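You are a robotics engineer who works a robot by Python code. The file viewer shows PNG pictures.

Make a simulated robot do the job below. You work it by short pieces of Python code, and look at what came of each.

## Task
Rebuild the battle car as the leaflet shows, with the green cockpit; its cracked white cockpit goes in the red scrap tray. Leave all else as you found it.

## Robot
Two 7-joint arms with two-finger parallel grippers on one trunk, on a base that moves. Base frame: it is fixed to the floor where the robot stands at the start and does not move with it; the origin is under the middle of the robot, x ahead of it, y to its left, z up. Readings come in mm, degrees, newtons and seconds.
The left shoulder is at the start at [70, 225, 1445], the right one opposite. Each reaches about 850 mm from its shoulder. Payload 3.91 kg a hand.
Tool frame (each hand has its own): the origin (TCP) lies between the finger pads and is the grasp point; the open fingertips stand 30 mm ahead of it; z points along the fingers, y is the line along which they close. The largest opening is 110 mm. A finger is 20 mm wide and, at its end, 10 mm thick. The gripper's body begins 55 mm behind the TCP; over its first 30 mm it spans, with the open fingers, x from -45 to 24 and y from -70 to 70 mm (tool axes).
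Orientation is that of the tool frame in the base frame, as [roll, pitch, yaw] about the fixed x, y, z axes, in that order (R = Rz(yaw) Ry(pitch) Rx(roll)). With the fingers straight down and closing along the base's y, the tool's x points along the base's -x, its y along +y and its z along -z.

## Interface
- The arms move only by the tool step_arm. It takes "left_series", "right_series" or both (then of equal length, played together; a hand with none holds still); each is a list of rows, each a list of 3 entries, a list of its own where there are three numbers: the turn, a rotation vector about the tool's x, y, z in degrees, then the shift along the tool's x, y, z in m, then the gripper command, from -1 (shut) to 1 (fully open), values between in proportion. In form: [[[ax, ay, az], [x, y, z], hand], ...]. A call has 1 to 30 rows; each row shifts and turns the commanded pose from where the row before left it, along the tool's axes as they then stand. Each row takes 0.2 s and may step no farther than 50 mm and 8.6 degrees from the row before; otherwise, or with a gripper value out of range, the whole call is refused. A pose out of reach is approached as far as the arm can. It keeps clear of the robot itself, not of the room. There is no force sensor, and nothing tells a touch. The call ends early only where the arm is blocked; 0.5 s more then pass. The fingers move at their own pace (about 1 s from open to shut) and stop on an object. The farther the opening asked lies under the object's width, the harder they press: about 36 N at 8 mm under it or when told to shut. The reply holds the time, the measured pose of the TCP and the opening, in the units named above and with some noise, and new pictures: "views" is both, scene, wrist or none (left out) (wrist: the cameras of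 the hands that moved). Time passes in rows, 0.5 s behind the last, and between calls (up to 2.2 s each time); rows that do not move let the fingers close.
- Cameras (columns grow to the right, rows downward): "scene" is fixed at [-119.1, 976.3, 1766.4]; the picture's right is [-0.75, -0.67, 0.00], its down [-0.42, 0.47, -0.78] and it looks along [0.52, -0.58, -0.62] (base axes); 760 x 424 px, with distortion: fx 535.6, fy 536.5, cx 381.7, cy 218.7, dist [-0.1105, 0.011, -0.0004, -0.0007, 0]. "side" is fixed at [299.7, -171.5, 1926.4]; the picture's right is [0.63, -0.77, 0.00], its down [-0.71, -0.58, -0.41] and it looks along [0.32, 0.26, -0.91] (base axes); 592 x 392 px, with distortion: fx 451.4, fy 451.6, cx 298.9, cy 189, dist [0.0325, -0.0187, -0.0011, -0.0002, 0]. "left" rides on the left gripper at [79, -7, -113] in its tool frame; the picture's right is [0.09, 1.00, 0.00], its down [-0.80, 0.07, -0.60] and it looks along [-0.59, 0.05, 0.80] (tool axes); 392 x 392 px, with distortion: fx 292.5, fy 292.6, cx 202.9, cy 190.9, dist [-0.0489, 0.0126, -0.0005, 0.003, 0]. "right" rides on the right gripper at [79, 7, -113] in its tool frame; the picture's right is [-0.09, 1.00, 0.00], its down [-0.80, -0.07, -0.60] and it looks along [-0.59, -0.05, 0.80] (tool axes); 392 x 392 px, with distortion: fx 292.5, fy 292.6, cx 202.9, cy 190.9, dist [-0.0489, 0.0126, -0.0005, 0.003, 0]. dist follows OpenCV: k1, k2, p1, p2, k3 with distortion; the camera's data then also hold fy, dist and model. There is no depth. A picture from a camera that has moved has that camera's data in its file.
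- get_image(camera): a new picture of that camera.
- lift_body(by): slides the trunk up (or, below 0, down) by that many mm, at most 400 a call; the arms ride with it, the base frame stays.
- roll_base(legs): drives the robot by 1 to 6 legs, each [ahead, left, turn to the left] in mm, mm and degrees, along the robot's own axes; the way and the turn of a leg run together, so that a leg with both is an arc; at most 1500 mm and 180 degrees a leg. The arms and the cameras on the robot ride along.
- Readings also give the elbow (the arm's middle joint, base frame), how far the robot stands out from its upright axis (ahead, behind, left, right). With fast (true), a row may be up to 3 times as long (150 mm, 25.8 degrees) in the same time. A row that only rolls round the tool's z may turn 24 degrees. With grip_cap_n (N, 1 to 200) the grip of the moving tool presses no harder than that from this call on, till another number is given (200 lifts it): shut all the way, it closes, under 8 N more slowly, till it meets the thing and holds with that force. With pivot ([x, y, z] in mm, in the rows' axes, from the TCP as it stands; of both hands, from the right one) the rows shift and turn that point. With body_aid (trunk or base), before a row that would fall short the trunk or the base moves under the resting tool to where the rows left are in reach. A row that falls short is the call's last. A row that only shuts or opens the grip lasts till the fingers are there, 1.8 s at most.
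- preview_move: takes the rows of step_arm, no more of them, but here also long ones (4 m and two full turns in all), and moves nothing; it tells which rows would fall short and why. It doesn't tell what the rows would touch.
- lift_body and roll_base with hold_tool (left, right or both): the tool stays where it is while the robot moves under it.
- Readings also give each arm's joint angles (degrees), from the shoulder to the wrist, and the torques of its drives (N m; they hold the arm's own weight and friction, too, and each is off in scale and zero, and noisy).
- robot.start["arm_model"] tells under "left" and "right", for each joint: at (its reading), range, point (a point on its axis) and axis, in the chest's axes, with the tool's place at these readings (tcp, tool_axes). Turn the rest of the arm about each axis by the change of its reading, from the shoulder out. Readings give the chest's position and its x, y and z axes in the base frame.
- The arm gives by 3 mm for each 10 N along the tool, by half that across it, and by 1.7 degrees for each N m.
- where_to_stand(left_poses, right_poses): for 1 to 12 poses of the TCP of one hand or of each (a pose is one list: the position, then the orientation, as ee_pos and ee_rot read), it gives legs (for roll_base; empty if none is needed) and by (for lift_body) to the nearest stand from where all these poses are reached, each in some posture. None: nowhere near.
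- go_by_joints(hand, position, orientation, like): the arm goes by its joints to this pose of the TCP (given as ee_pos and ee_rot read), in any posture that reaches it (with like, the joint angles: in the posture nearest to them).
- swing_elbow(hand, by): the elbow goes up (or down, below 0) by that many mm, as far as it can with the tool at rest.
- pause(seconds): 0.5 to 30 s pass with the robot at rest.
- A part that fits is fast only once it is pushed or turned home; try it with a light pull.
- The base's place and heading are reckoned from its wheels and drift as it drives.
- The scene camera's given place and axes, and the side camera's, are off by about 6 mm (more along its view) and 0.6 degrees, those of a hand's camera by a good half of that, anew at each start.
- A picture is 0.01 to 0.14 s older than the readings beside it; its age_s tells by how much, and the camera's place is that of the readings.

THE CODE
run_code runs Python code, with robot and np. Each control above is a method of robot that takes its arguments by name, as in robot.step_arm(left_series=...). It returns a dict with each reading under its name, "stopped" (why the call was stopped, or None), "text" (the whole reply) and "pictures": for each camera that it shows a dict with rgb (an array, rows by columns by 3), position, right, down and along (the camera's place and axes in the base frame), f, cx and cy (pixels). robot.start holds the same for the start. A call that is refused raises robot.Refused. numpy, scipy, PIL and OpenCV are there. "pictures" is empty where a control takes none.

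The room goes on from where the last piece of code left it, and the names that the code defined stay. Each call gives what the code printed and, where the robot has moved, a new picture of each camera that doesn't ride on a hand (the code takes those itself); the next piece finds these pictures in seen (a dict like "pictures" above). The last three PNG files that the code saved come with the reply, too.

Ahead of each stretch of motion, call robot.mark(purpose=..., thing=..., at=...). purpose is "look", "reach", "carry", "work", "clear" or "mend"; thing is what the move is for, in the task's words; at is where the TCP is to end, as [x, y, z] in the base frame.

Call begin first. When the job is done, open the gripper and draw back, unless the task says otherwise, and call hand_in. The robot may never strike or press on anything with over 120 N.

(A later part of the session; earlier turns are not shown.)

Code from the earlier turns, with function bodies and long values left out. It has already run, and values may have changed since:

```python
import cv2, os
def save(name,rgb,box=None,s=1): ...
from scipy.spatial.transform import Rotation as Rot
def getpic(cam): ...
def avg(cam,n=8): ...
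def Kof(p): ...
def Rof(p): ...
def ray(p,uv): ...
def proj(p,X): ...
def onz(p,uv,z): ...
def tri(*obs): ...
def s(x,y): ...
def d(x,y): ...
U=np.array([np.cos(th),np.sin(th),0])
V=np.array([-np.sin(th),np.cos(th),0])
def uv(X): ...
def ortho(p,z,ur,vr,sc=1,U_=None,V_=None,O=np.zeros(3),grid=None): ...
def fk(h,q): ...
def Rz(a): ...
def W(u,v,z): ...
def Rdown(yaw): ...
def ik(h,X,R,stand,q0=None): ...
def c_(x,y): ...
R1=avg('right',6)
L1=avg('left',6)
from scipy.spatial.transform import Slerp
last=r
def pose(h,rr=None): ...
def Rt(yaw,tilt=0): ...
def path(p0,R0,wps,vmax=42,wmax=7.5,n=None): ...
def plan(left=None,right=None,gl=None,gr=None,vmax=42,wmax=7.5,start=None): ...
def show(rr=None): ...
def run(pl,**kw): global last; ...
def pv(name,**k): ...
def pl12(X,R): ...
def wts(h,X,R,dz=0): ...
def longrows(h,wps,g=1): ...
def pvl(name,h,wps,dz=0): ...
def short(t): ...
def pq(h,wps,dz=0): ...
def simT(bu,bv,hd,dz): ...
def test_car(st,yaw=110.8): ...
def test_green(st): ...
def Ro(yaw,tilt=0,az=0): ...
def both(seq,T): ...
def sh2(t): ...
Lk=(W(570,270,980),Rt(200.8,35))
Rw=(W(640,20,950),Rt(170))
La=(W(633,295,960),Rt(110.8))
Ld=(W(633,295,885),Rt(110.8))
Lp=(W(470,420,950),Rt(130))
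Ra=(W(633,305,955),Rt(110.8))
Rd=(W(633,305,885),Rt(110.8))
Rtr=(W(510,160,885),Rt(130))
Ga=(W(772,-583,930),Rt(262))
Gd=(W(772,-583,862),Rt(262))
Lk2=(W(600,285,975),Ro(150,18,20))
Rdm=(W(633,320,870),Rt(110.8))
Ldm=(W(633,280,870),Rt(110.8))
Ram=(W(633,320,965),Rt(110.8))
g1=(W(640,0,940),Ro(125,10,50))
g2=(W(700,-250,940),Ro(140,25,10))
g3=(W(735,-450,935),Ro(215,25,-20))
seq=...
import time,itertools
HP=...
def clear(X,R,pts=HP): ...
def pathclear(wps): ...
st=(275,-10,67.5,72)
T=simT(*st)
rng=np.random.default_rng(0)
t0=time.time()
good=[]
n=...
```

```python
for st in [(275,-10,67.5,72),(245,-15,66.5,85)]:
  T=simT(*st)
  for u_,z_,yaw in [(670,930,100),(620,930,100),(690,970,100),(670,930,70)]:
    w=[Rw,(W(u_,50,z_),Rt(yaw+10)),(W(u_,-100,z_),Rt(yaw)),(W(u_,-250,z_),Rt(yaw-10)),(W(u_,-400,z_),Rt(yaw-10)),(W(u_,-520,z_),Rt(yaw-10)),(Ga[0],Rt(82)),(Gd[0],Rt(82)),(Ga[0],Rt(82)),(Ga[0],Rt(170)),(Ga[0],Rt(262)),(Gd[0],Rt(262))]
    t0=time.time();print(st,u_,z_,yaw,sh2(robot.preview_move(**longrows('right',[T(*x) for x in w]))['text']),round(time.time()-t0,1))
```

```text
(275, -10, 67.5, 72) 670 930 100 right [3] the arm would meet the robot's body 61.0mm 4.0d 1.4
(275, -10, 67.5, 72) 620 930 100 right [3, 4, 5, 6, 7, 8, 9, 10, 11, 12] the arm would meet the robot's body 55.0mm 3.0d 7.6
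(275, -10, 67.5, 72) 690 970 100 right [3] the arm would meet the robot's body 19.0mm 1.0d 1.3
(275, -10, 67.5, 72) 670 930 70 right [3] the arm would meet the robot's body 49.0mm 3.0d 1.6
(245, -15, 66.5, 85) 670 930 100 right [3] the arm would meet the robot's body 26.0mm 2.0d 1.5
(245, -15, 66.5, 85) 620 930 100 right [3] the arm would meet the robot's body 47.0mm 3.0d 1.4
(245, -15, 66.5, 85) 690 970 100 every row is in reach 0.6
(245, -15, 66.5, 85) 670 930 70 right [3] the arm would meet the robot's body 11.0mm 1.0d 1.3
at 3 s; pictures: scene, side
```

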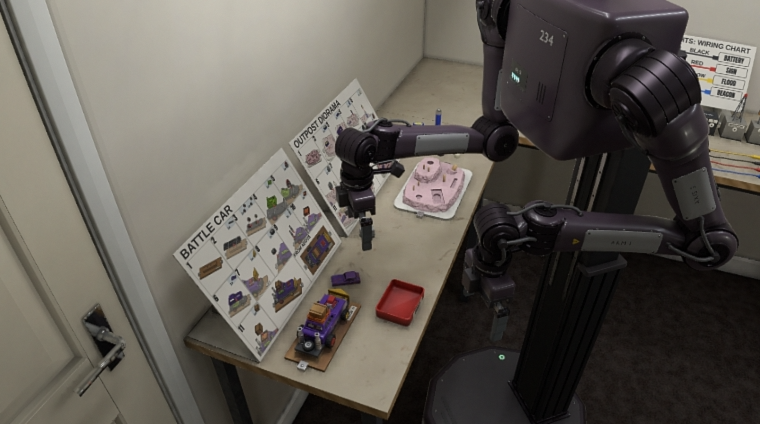

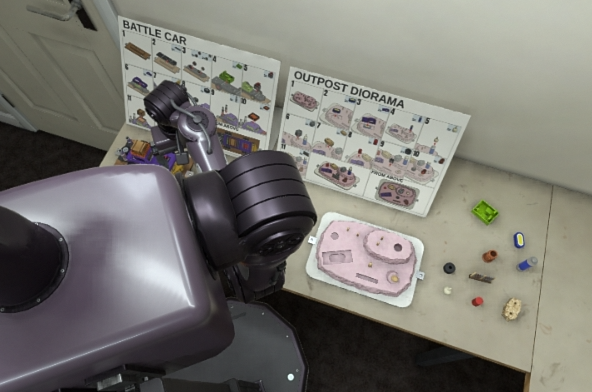

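```python
gs=[(W(680,50,960),Rt(110)),(W(700,-100,980),Rt(100)),(W(700,-250,975),Rt(95)),(W(690,-420,960),Rt(100)),(W(720,-530,940),Rt(170))]
print(pathclear([Rtr]+gs+[Ga]))
Lk=(W(570,280,980),Rt(200.8,35));Lk2=(W(590,290,970),Ro(135,28,20))
Rdm=(W(633,312,875),Rt(110.8));Ldm=(W(633,288,875),Rt(110.8));Ram=(W(633,312,960),Rt(110.8));La=(W(633,295,955),Rt(110.8))
seq=[(Lk,Rw),(Lk2,Rw),(La,Rw),(Ldm,Rw),(La,Rw),(Lp,Rw),(Lp,Ram),(Lp,Rdm),(Lp,Ra),(Lp,Rtr)]+[(Lp,g) for g in gs+[Ga,Gd,Ga]+gs[::-1]+[Ram,Rdm]]
for st in [(245,-15,66.5,85),(245,-15,68,85),(245,-15,65,85),(245,-15,66.5,70),(245,-15,66.5,100),(255,-5,66.5,80),(230,-15,66.5,90)]:
    print(st,sh2(both(seq,simT(*st))))
```

```text
16.159463368352423
(245, -15, 66.5, 85) right [15, 16, 17, 18, 19, 20, 21, 22, 23, 24, 25] the arm would meet the robot's body 96.0mm 58.0d
(245, -15, 68, 85) right [15, 16, 17, 18, 19, 20, 21, 22, 23, 24, 25] the arm would meet the robot's body 97.0mm 58.0d
(245, -15, 65, 85) right [15, 16, 17, 18, 19, 20, 21, 22, 23, 24, 25] the arm would meet the robot's body 90.0mm 55.0d
(245, -15, 66.5, 70) right [15, 16, 17, 18, 19, 20, 22, 23, 24, 25] the arm would meet the robot's body 95.0mm 57.0d
(245, -15, 66.5, 100) right [15, 16, 17, 18, 19, 20, 21, 22, 23, 24, 25] the arm would meet the robot's body 95.0mm 57.0d
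(255, -5, 66.5, 80) right [15, 16, 17, 18, 19, 20, 21, 22, 23, 24, 25] the arm would meet the robot's body 101.0mm 61.0d
(230, -15, 66.5, 90) right [15, 16, 17, 18, 19, 20, 21, 22, 23, 24, 25] the arm would meet the robot's body 90.0mm 55.0d
at 3 s; pictures: scene, side
```

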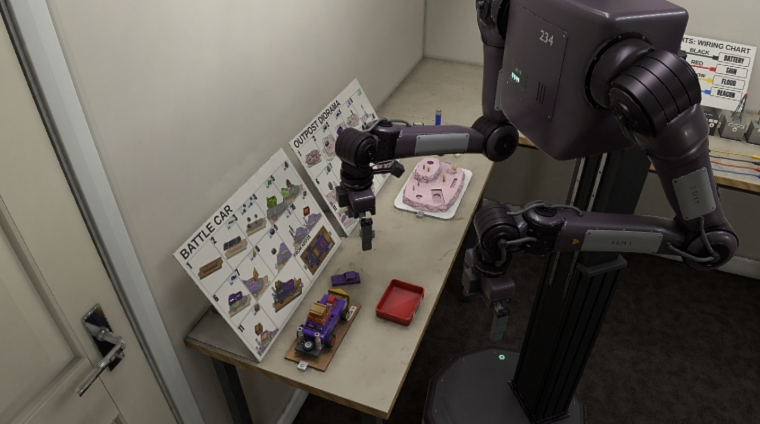

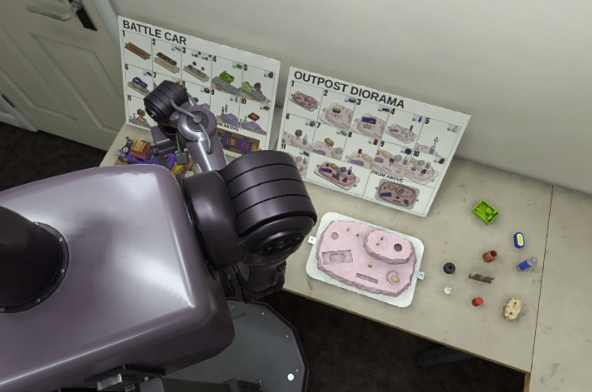

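```python
gs=[(W(670,50,960),Rt(110)),(W(692,-100,980),Rt(100)),(W(692,-250,980),Rt(95)),(W(690,-400,965),Rt(88)),(W(735,-520,945),Ro(100,12,-25)),(W(765,-575,930),Ro(175,12,-25))]
print(pathclear([Rtr]+gs+[Ga]))
seq=[(Lk,Rw),(Lk2,Rw),(La,Rw),(Ldm,Rw),(La,Rw),(Lp,Rw),(Lp,Ram),(Lp,Rdm),(Lp,Ra),(Lp,Rtr)]+[(Lp,g) for g in gs+[Ga,Gd,Ga]+gs[::-1]+[Ram,Rdm]]
for st in [(245,-15,66.5,85),(245,-15,68,85),(245,-15,65,85),(245,-15,66.5,70),(245,-15,66.5,100),(255,-5,66.5,80),(230,-15,66.5,90)]:
    print(st,sh2(both(seq,simT(*st))))
```

```text
10.26434257701061
(245, -15, 66.5, 85) every row is in reach
(245, -15, 68, 85) every row is in reach
(245, -15, 65, 85) every row is in reach
(245, -15, 66.5, 70) right [27] the arm would meet the robot's body 11.0mm 0.0d
(245, -15, 66.5, 100) every row is in reach
(255, -5, 66.5, 80) every row is in reach
(230, -15, 66.5, 90) every row is in reach
at 3 s; pictures: scene, side
```

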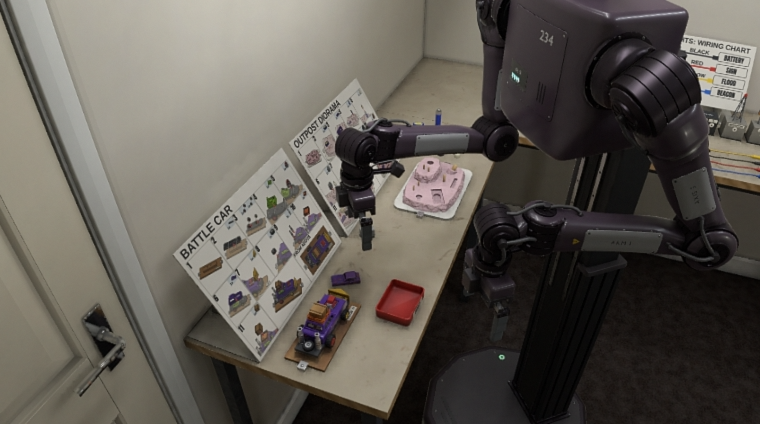

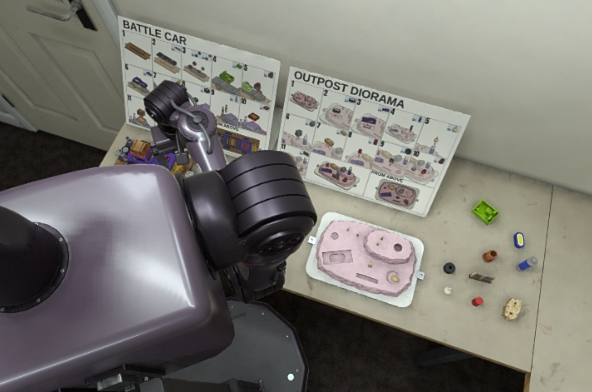

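```python
x,y,hd=last['robot x, y, heading']
tgt=(Rz(-hd)@(W(245,-15,0)-np.array([x,y,0])))[:2];t=np.radians(66.5-hd)
Vm=np.array([[np.sin(t)/t,-(1-np.cos(t))/t],[(1-np.cos(t))/t,np.sin(t)/t]])
leg=np.linalg.solve(Vm,tgt);print(leg)
robot.mark(purpose='reach',thing='battle car',at=(W(245,-15,1007)+Rz(66.5)@np.array([263,164,0])).tolist())
last=robot.roll_base(legs=[[float(leg[0]),float(leg[1]),float(66.5-hd)]]);show();print(last['robot x, y, heading'],uv(np.array([*last['robot x, y, heading'][:2],0])))
R2=avg('right',8)
save('a.png',R2['rgb'],(0,0,392,240),3)
```

```text
[ 56.69 -11.28]
t 4.6 stopped None chest [237.2, 78.9, 1444.6]
  left [ 314.79  286.6  1005.9 ] [-179.9, -0.3, -113.5] w 110.1 q [-34.0, 13.6, -18.1, 130.5, 9.2, -94.2, 13.3] tq [-0.87, 1.28, 0.75, 8.49, 0.1, 0.07, 0.05]
  right [ 639.65  195.6  1023.6 ] [180.0, -0.2, -113.7] w 110.1 q [-2.1, -6.9, -4.9, 105.3, -27.7, -105.4, 31.5] tq [6.23, -2.81, -0.92, 8.31, -0.13, -0.16, -0.02]
[236.9, 75.2, 66.5] [248.16 -13.83   0.  ]
at 5 s; pictures: scene, side, a.png
```

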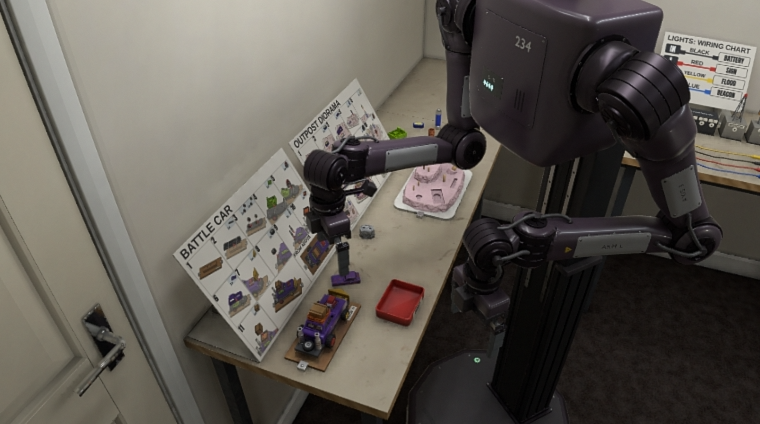

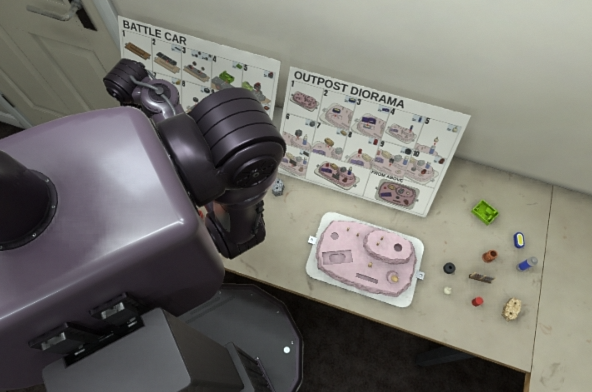

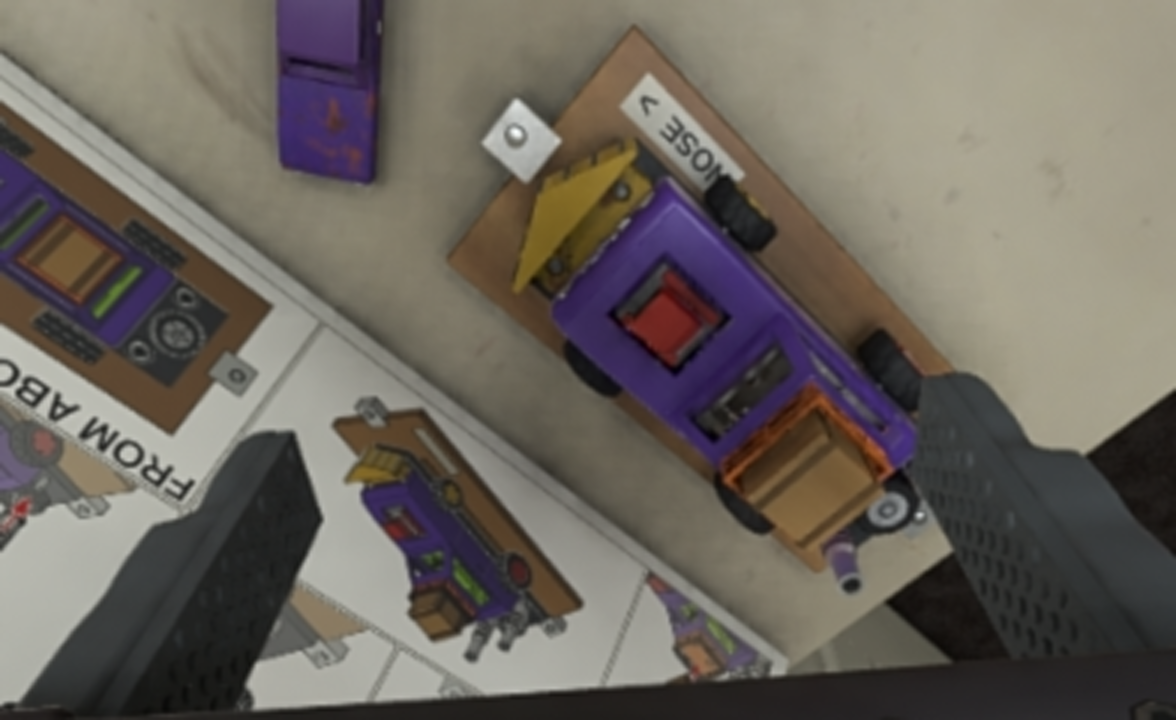

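```python
TL=W(570,280,1070);TR=W(650,30,1045)
pl=plan(left=[(TL,Rt(200.8,35))],right=[(W(645,150,1026),Rt(205)),(TR,Rt(150))])
t=robot.preview_move(**pl)['text'];print(len(pl['left_series']),t)
if 'every row' in t:
    robot.mark(purpose='reach',thing='battle car body',at=TL.tolist())
    run(pl)
    L2=avg('left',10)
    save('a.png',L2['rgb'],(0,0,392,260),3)
```

```text
15 every row is in reach
t 8.9 stopped None chest [238.7, 75.5, 1445.4]
  left [ 567.53  276.38 1072.2 ] [179.7, 35.0, -159.4] w 110.1 q [-12.2, -8.1, -21.5, 113.8, -15.0, -73.3, -13.7] tq [5.04, -4.87, -1.15, 8.31, -0.17, 0.55, -0.01]
  right [ 646.26   29.11 1043.9 ] [179.9, 0.0, 149.9] w 110.1 q [-25.8, -0.9, 4.5, 130.0, 4.5, -104.1, 87.5] tq [2.33, 1.3, 0.17, 8.5, -0.04, -0.05, -0.03]
at 9 s; pictures: scene, side, a.png
```

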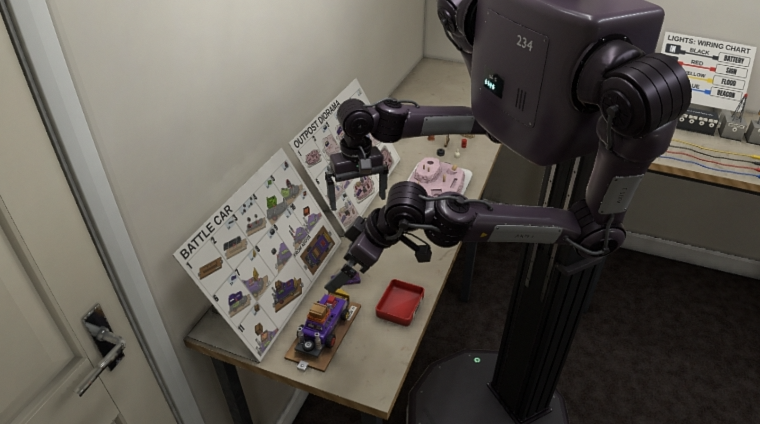

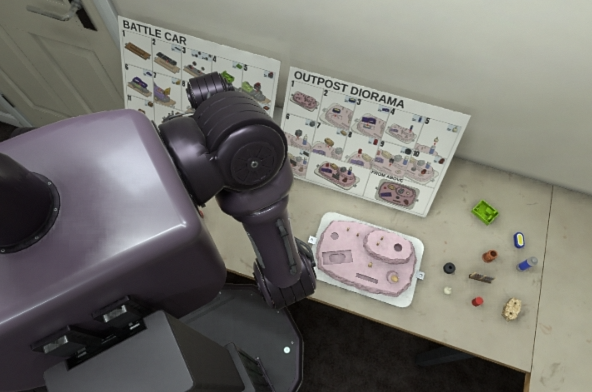

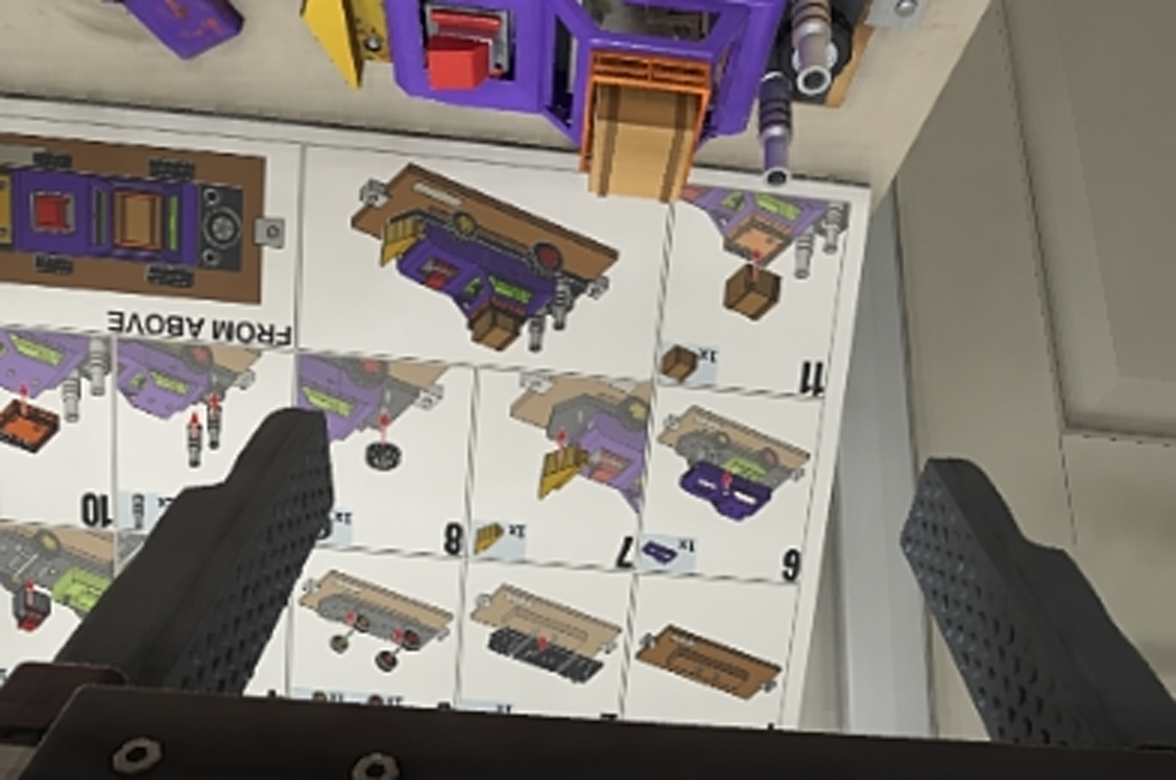

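```python
g=robot.get_image(camera='left');print(g.keys())
robot.mark(purpose='reach',thing='battle car body',at=W(568,276,982).tolist())
last=robot.lift_body(by=-90);show()
L3=avg('left',12)
def rot180(p,box,s_):
    im=p['rgb'][box[1]:box[3],box[0]:box[2]][::-1,::-1]
    return cv2.resize(im,None,fx=s_,fy=s_,interpolation=cv2.INTER_CUBIC)
save('a.png',L3['rgb'],(0,0,392,260),3)
save('b.png',L3['rgb'],(90,0,320,140),6)
save('c.png',rot180(L2,(0,40,300,240),5))
```

```text
dict_keys(['stopped', 'text', 'taken', 'pictures'])
t 10.6 stopped None chest [238.4, 74.0, 1355.8]
  left [567.35 276.45 983.5 ] [179.7, 35.0, -159.4] w 110.1 q [-12.4, -8.2, -21.5, 113.9, -14.5, -73.3, -14.4] tq [4.5, -4.36, -1.08, 8.27, -0.11, 0.62, 0.01]
  right [648.43  28.07 956.3 ] [179.9, 0.0, 149.9] w 110.1 q [-25.7, -1.1, 4.8, 130.0, 4.3, -104.0, 87.4] tq [1.93, 0.34, 0.22, 8.22, 0.01, 0.14, -0.04]
at 11 s; pictures: scene, side, a.png, b.png, c.png
```

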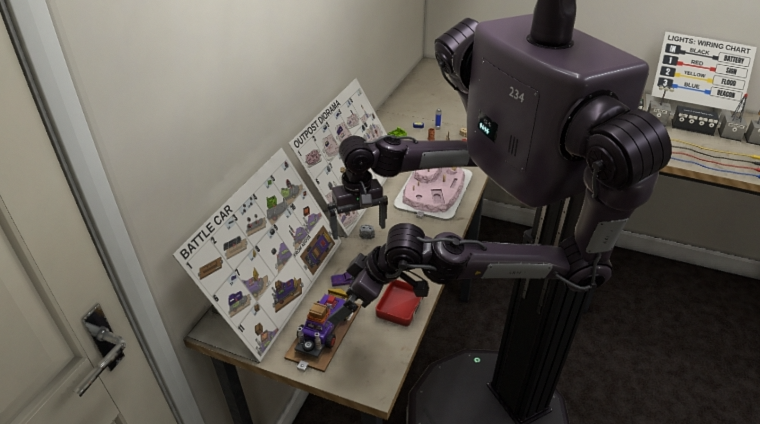

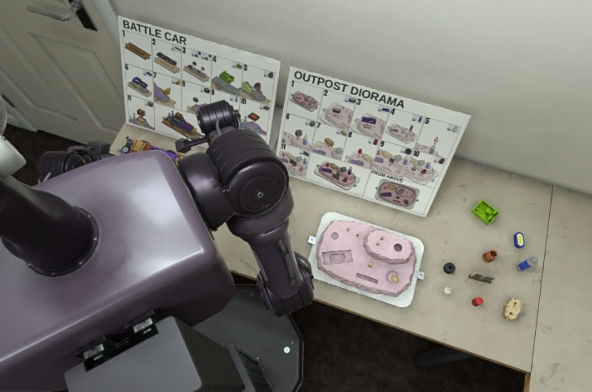

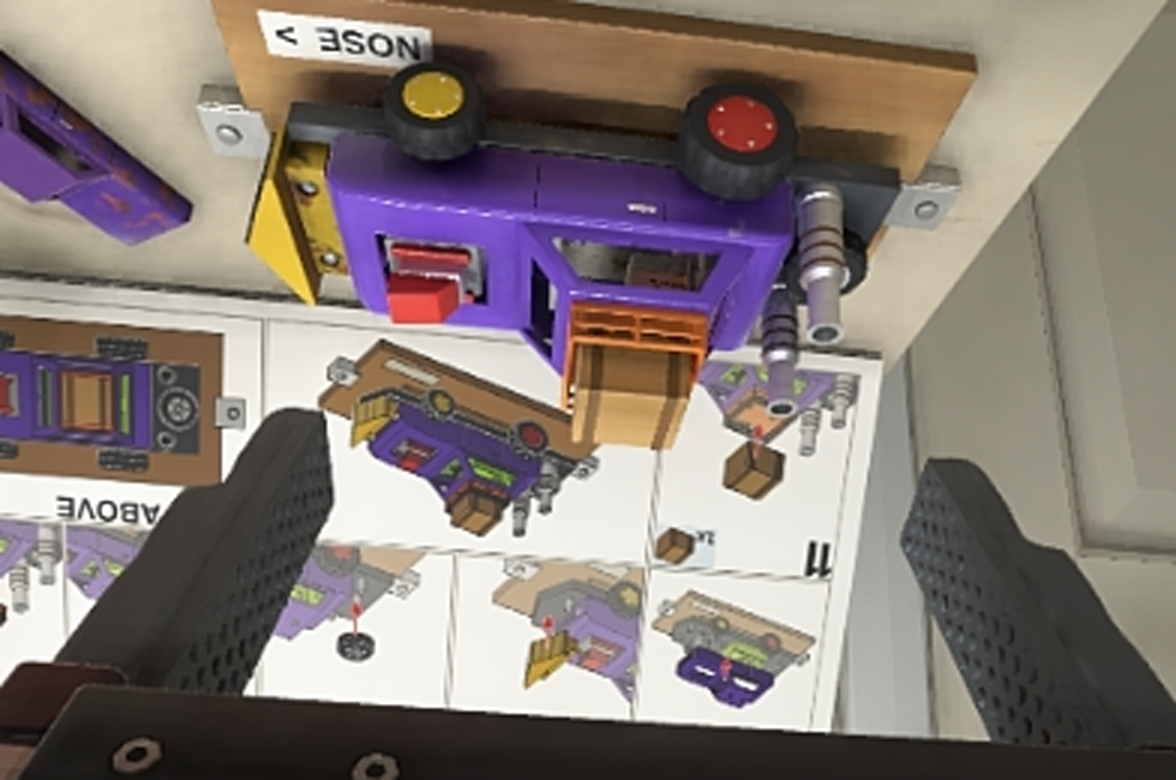

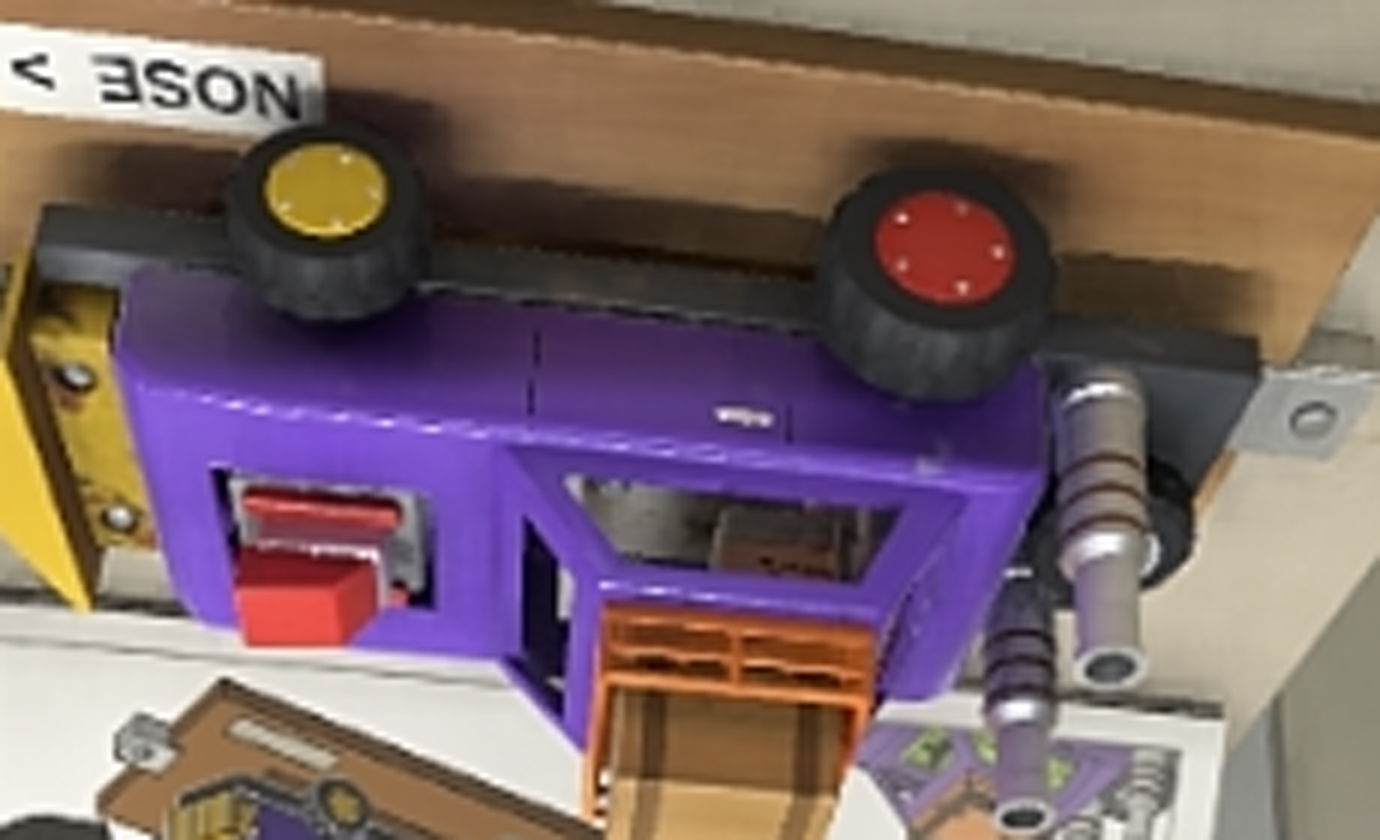

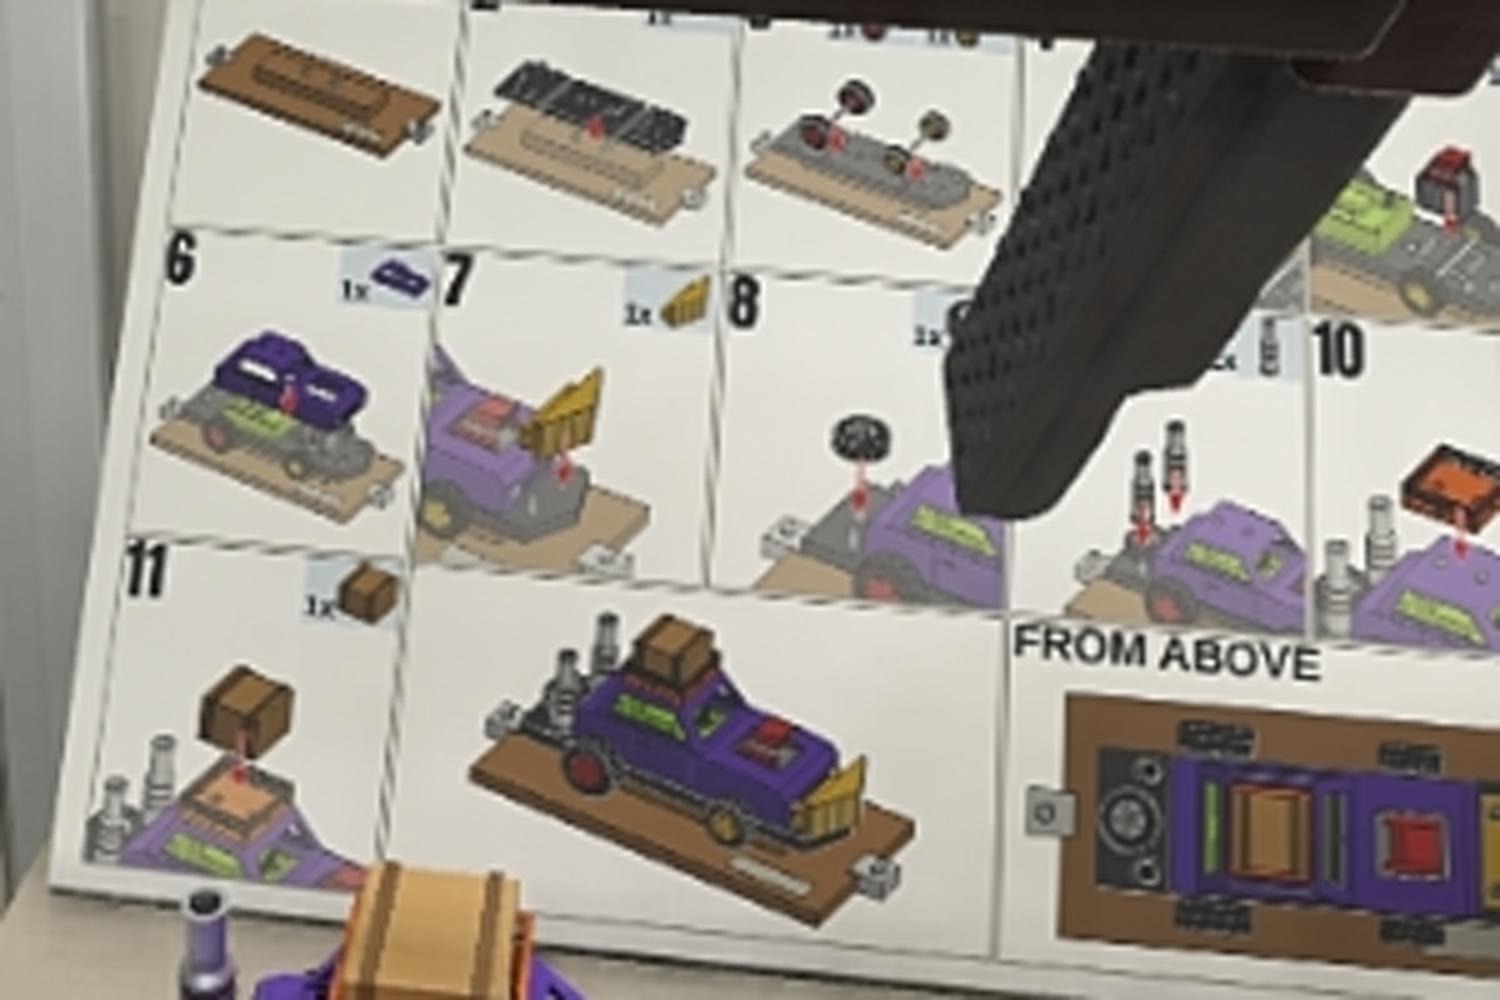

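```python
def u3(x,y,s_=3,o=(0,0)): return (o[0]+(x+.5)/s_-.5,o[1]+(y+.5)/s_-.5)
pts={'exhN':[(L3,u3(824,333)),(L2,u3(813,78))],
'exhF':[(L3,u3(782,408)),(L2,u3(776,176)),(R2,u3(850,584))],
'tabR':[(L3,u3(927,209)),(L2,u3(907,7)),(R2,u3(918,517))],
'tabF':[(L3,u3(229,133)),(R2,u3(515,134))],
'tabF_R':[(R1,u3(699,350)),(R2,u3(515,134))],
'crateFF':[(L3,u3(573,441)),(L2,u3(590,192))],
'crateFR':[(L3,u3(668,448)),(L2,u3(682,202))],
'pegF':[(L3,u3(329,259)),(L2,u3(373,43)),(R2,u3(556,268))],
'pegN':[(L3,u3(308,189)),(R2,u3(621,191))],
'boardFN':[(R1,u3(797,251)),(R2,u3(636,27))],
'boardFF':[(R1,u3(642,453)),(R2,u3(449,260))]}
for k,o in pts.items():
    X,e=tri(*o);print(k,uv(X),np.round(e,1))
# nominal mounts
def mount(p,h,rr):
    X,R=pose(h,rr);return R.T@(p['position']-X),Rof(p)@R
print(mount(L3,'left',last),mount(getpic('right'),'right',last))
print(robot.start['pictures']['left']['position'],mount(robot.start['pictures']['left'],'left',robot.start),mount(robot.start['pictures']['right'],'right',robot.start))
def toolcam(h,rgb=None):
    p=dict(robot.start['pictures'][h]);t_,Rm=mount(p,h,robot.start)
    p.update(position=t_,right=Rm[0],down=Rm[1],along=Rm[2])
    if rgb is not None:p['rgb']=rgb
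    return p
def overlay(p,segs,box,s_,col=(0,255,255),im=None):
    if im is None: im=cv2.resize(p['rgb'][box[1]:box[3],box[0]:box[2]],None,fx=s_,fy=s_,interpolation=cv2.INTER_CUBIC)
    for sg in segs:
        q=(proj(p,sg)-np.array(box[:2])+.5)*s_-.5
        if len(q)==1: cv2.circle(im,tuple(np.round(q[0]).astype(int).tolist()),4,col,1,cv2.LINE_AA)
        else: cv2.polylines(im,[np.round(q*16).astype(np.int32)],False,col,1,cv2.LINE_AA,4)
    return im
def fingers(w):
    o=[]
    for sg in (-1,1):
        y=sg*w/2;o.append([[10,y,-50],[10,y,30],[-10,y,30],[-10,y,-50]]);o.append([[10,y,30],[10,y+sg*10,30],[10,y+sg*10,0]])
    return o
save('a.png',overlay(toolcam('left',L1['rgb']),fingers(110),(30,110,392,260),4))
save('b.png',overlay(toolcam('right',R2['rgb']),fingers(110),(30,110,392,260),4))
```

```text
exhN [631.9  332.39 894.85] [0.3 0.3]
exhF [666.79 328.75 897.08] [1.9 2.4 4. ]
tabR [648.27 370.71 834.35] [1.6 3.  4.4]
tabF [640.99 157.85 833.1 ] [3.9 3.9]
tabF_R [637.67 154.99 832.98] [1.1 1.1]
crateFF [665.09 268.36 915.11] [0.1 0.1]
crateFR [667.38 297.37 913.91] [1. 1.]
pegF [658.08 190.19 863.49] [1.8 3.  4.7]
pegN [627.07 190.   863.55] [3.6 3.6]
boardFN [591.52 164.98 826.48] [0.8 0.8]
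boardFF [685.26 161.71 829.59] [0.8 0.8]
(array([  79.23,   -7.84, -113.87]), array([[ 0.09,  1.  ,  0.  ],
       [-0.8 ,  0.07, -0.59],
       [-0.59,  0.05,  0.8 ]])) (array([  78.92,    6.92, -111.49]), array([[-0.09,  1.  , -0.  ],
       [-0.8 , -0.07, -0.59],
       [-0.59, -0.05,  0.8 ]]))
[ 182.4  156.7 1120.3] (array([  78.81,   -7.96, -113.75]), array([[ 0.09,  1.  ,  0.  ],
       [-0.8 ,  0.07, -0.59],
       [-0.59,  0.05,  0.8 ]])) (array([  78.99,    6.2 , -112.12]), array([[-0.09,  1.  ,  0.  ],
       [-0.8 , -0.07, -0.6 ],
       [-0.59, -0.05,  0.8 ]]))
at 11 s; pictures: a.png, b.png
```

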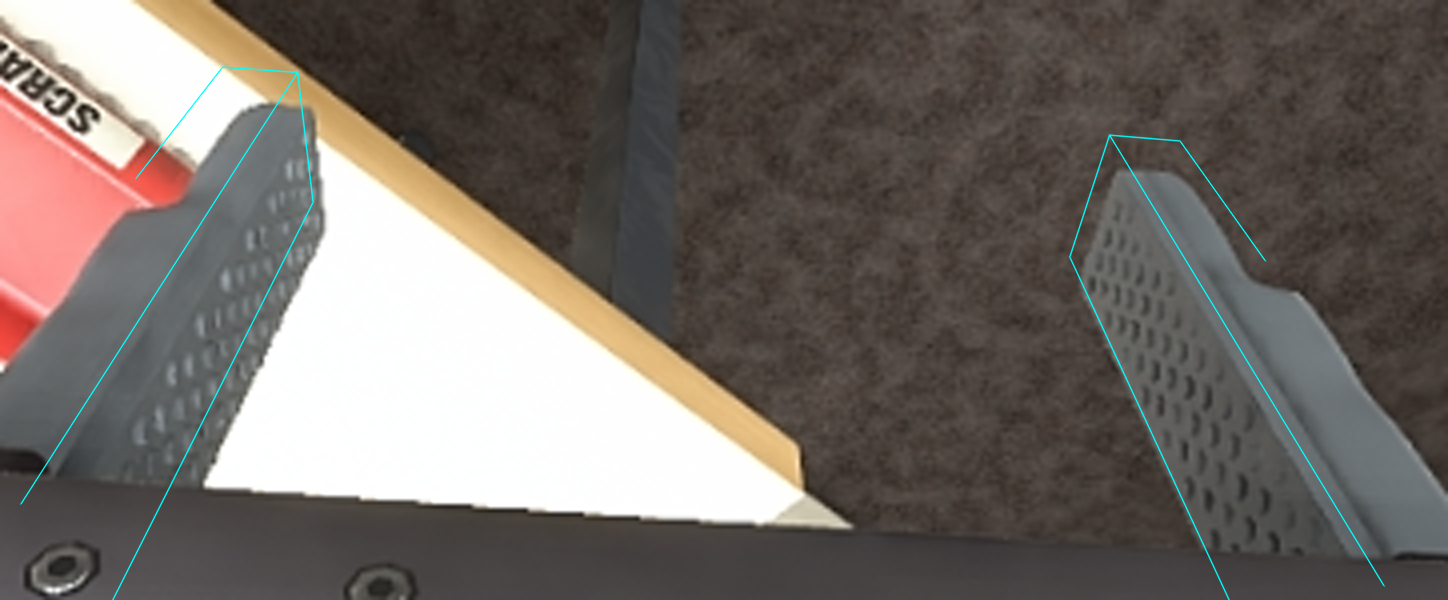

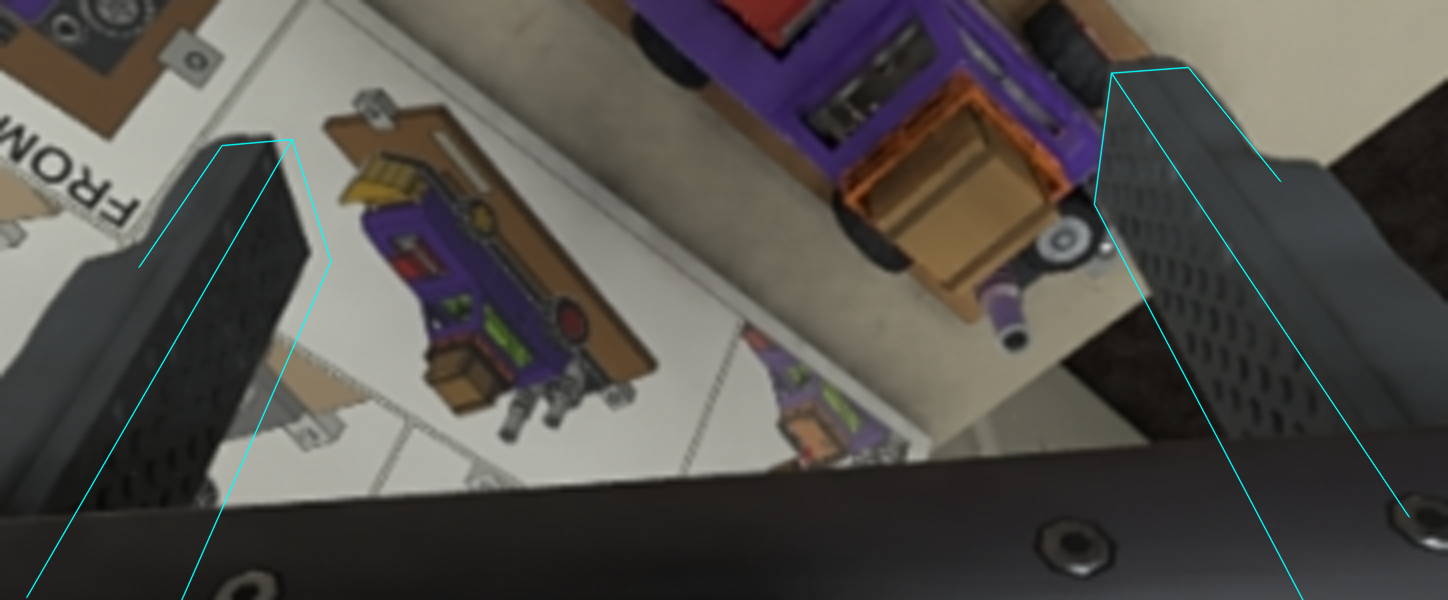

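```python
def zoom(p,box,s_,gain=1,gam=1):
    im=p['rgb'][box[1]:box[3],box[0]:box[2]].astype(np.float32)/255
    im=cv2.resize(im,None,fx=s_,fy=s_,interpolation=cv2.INTER_CUBIC)
    im=(np.clip(im*gain,0,1)**gam*255).astype(np.uint8).copy()
    for x in range(int(np.ceil(box[0]/10)*10),box[2],10):
        c=int((x-box[0]+.5)*s_);cv2.line(im,(c,0),(c,8),(255,255,0),1);cv2.putText(im,str(x),(c-10,20),0,.35,(255,255,0),1)
    for y in range(int(np.ceil(box[1]/10)*10),box[3],10):
        c=int((y-box[1]+.5)*s_);cv2.line(im,(0,c),(8,c),(255,255,0),1);cv2.putText(im,str(y),(10,c+4),0,.35,(255,255,0),1)
    return im
R3=avg('right',10)
save('a.png',np.hstack([zoom(L2,(55,125,125,205),10,1,.6),zoom(L2,(290,140,360,220),10,1,.6)]))
save('b.png',np.hstack([zoom(R3,(50,135,120,215),10,1,.6),zoom(R3,(290,115,360,195),10,1,.6)]))
save('c.png',R3['rgb'],(0,0,392,270),3)
```

```text
at 11 s; pictures: a.png, b.png, c.png
```

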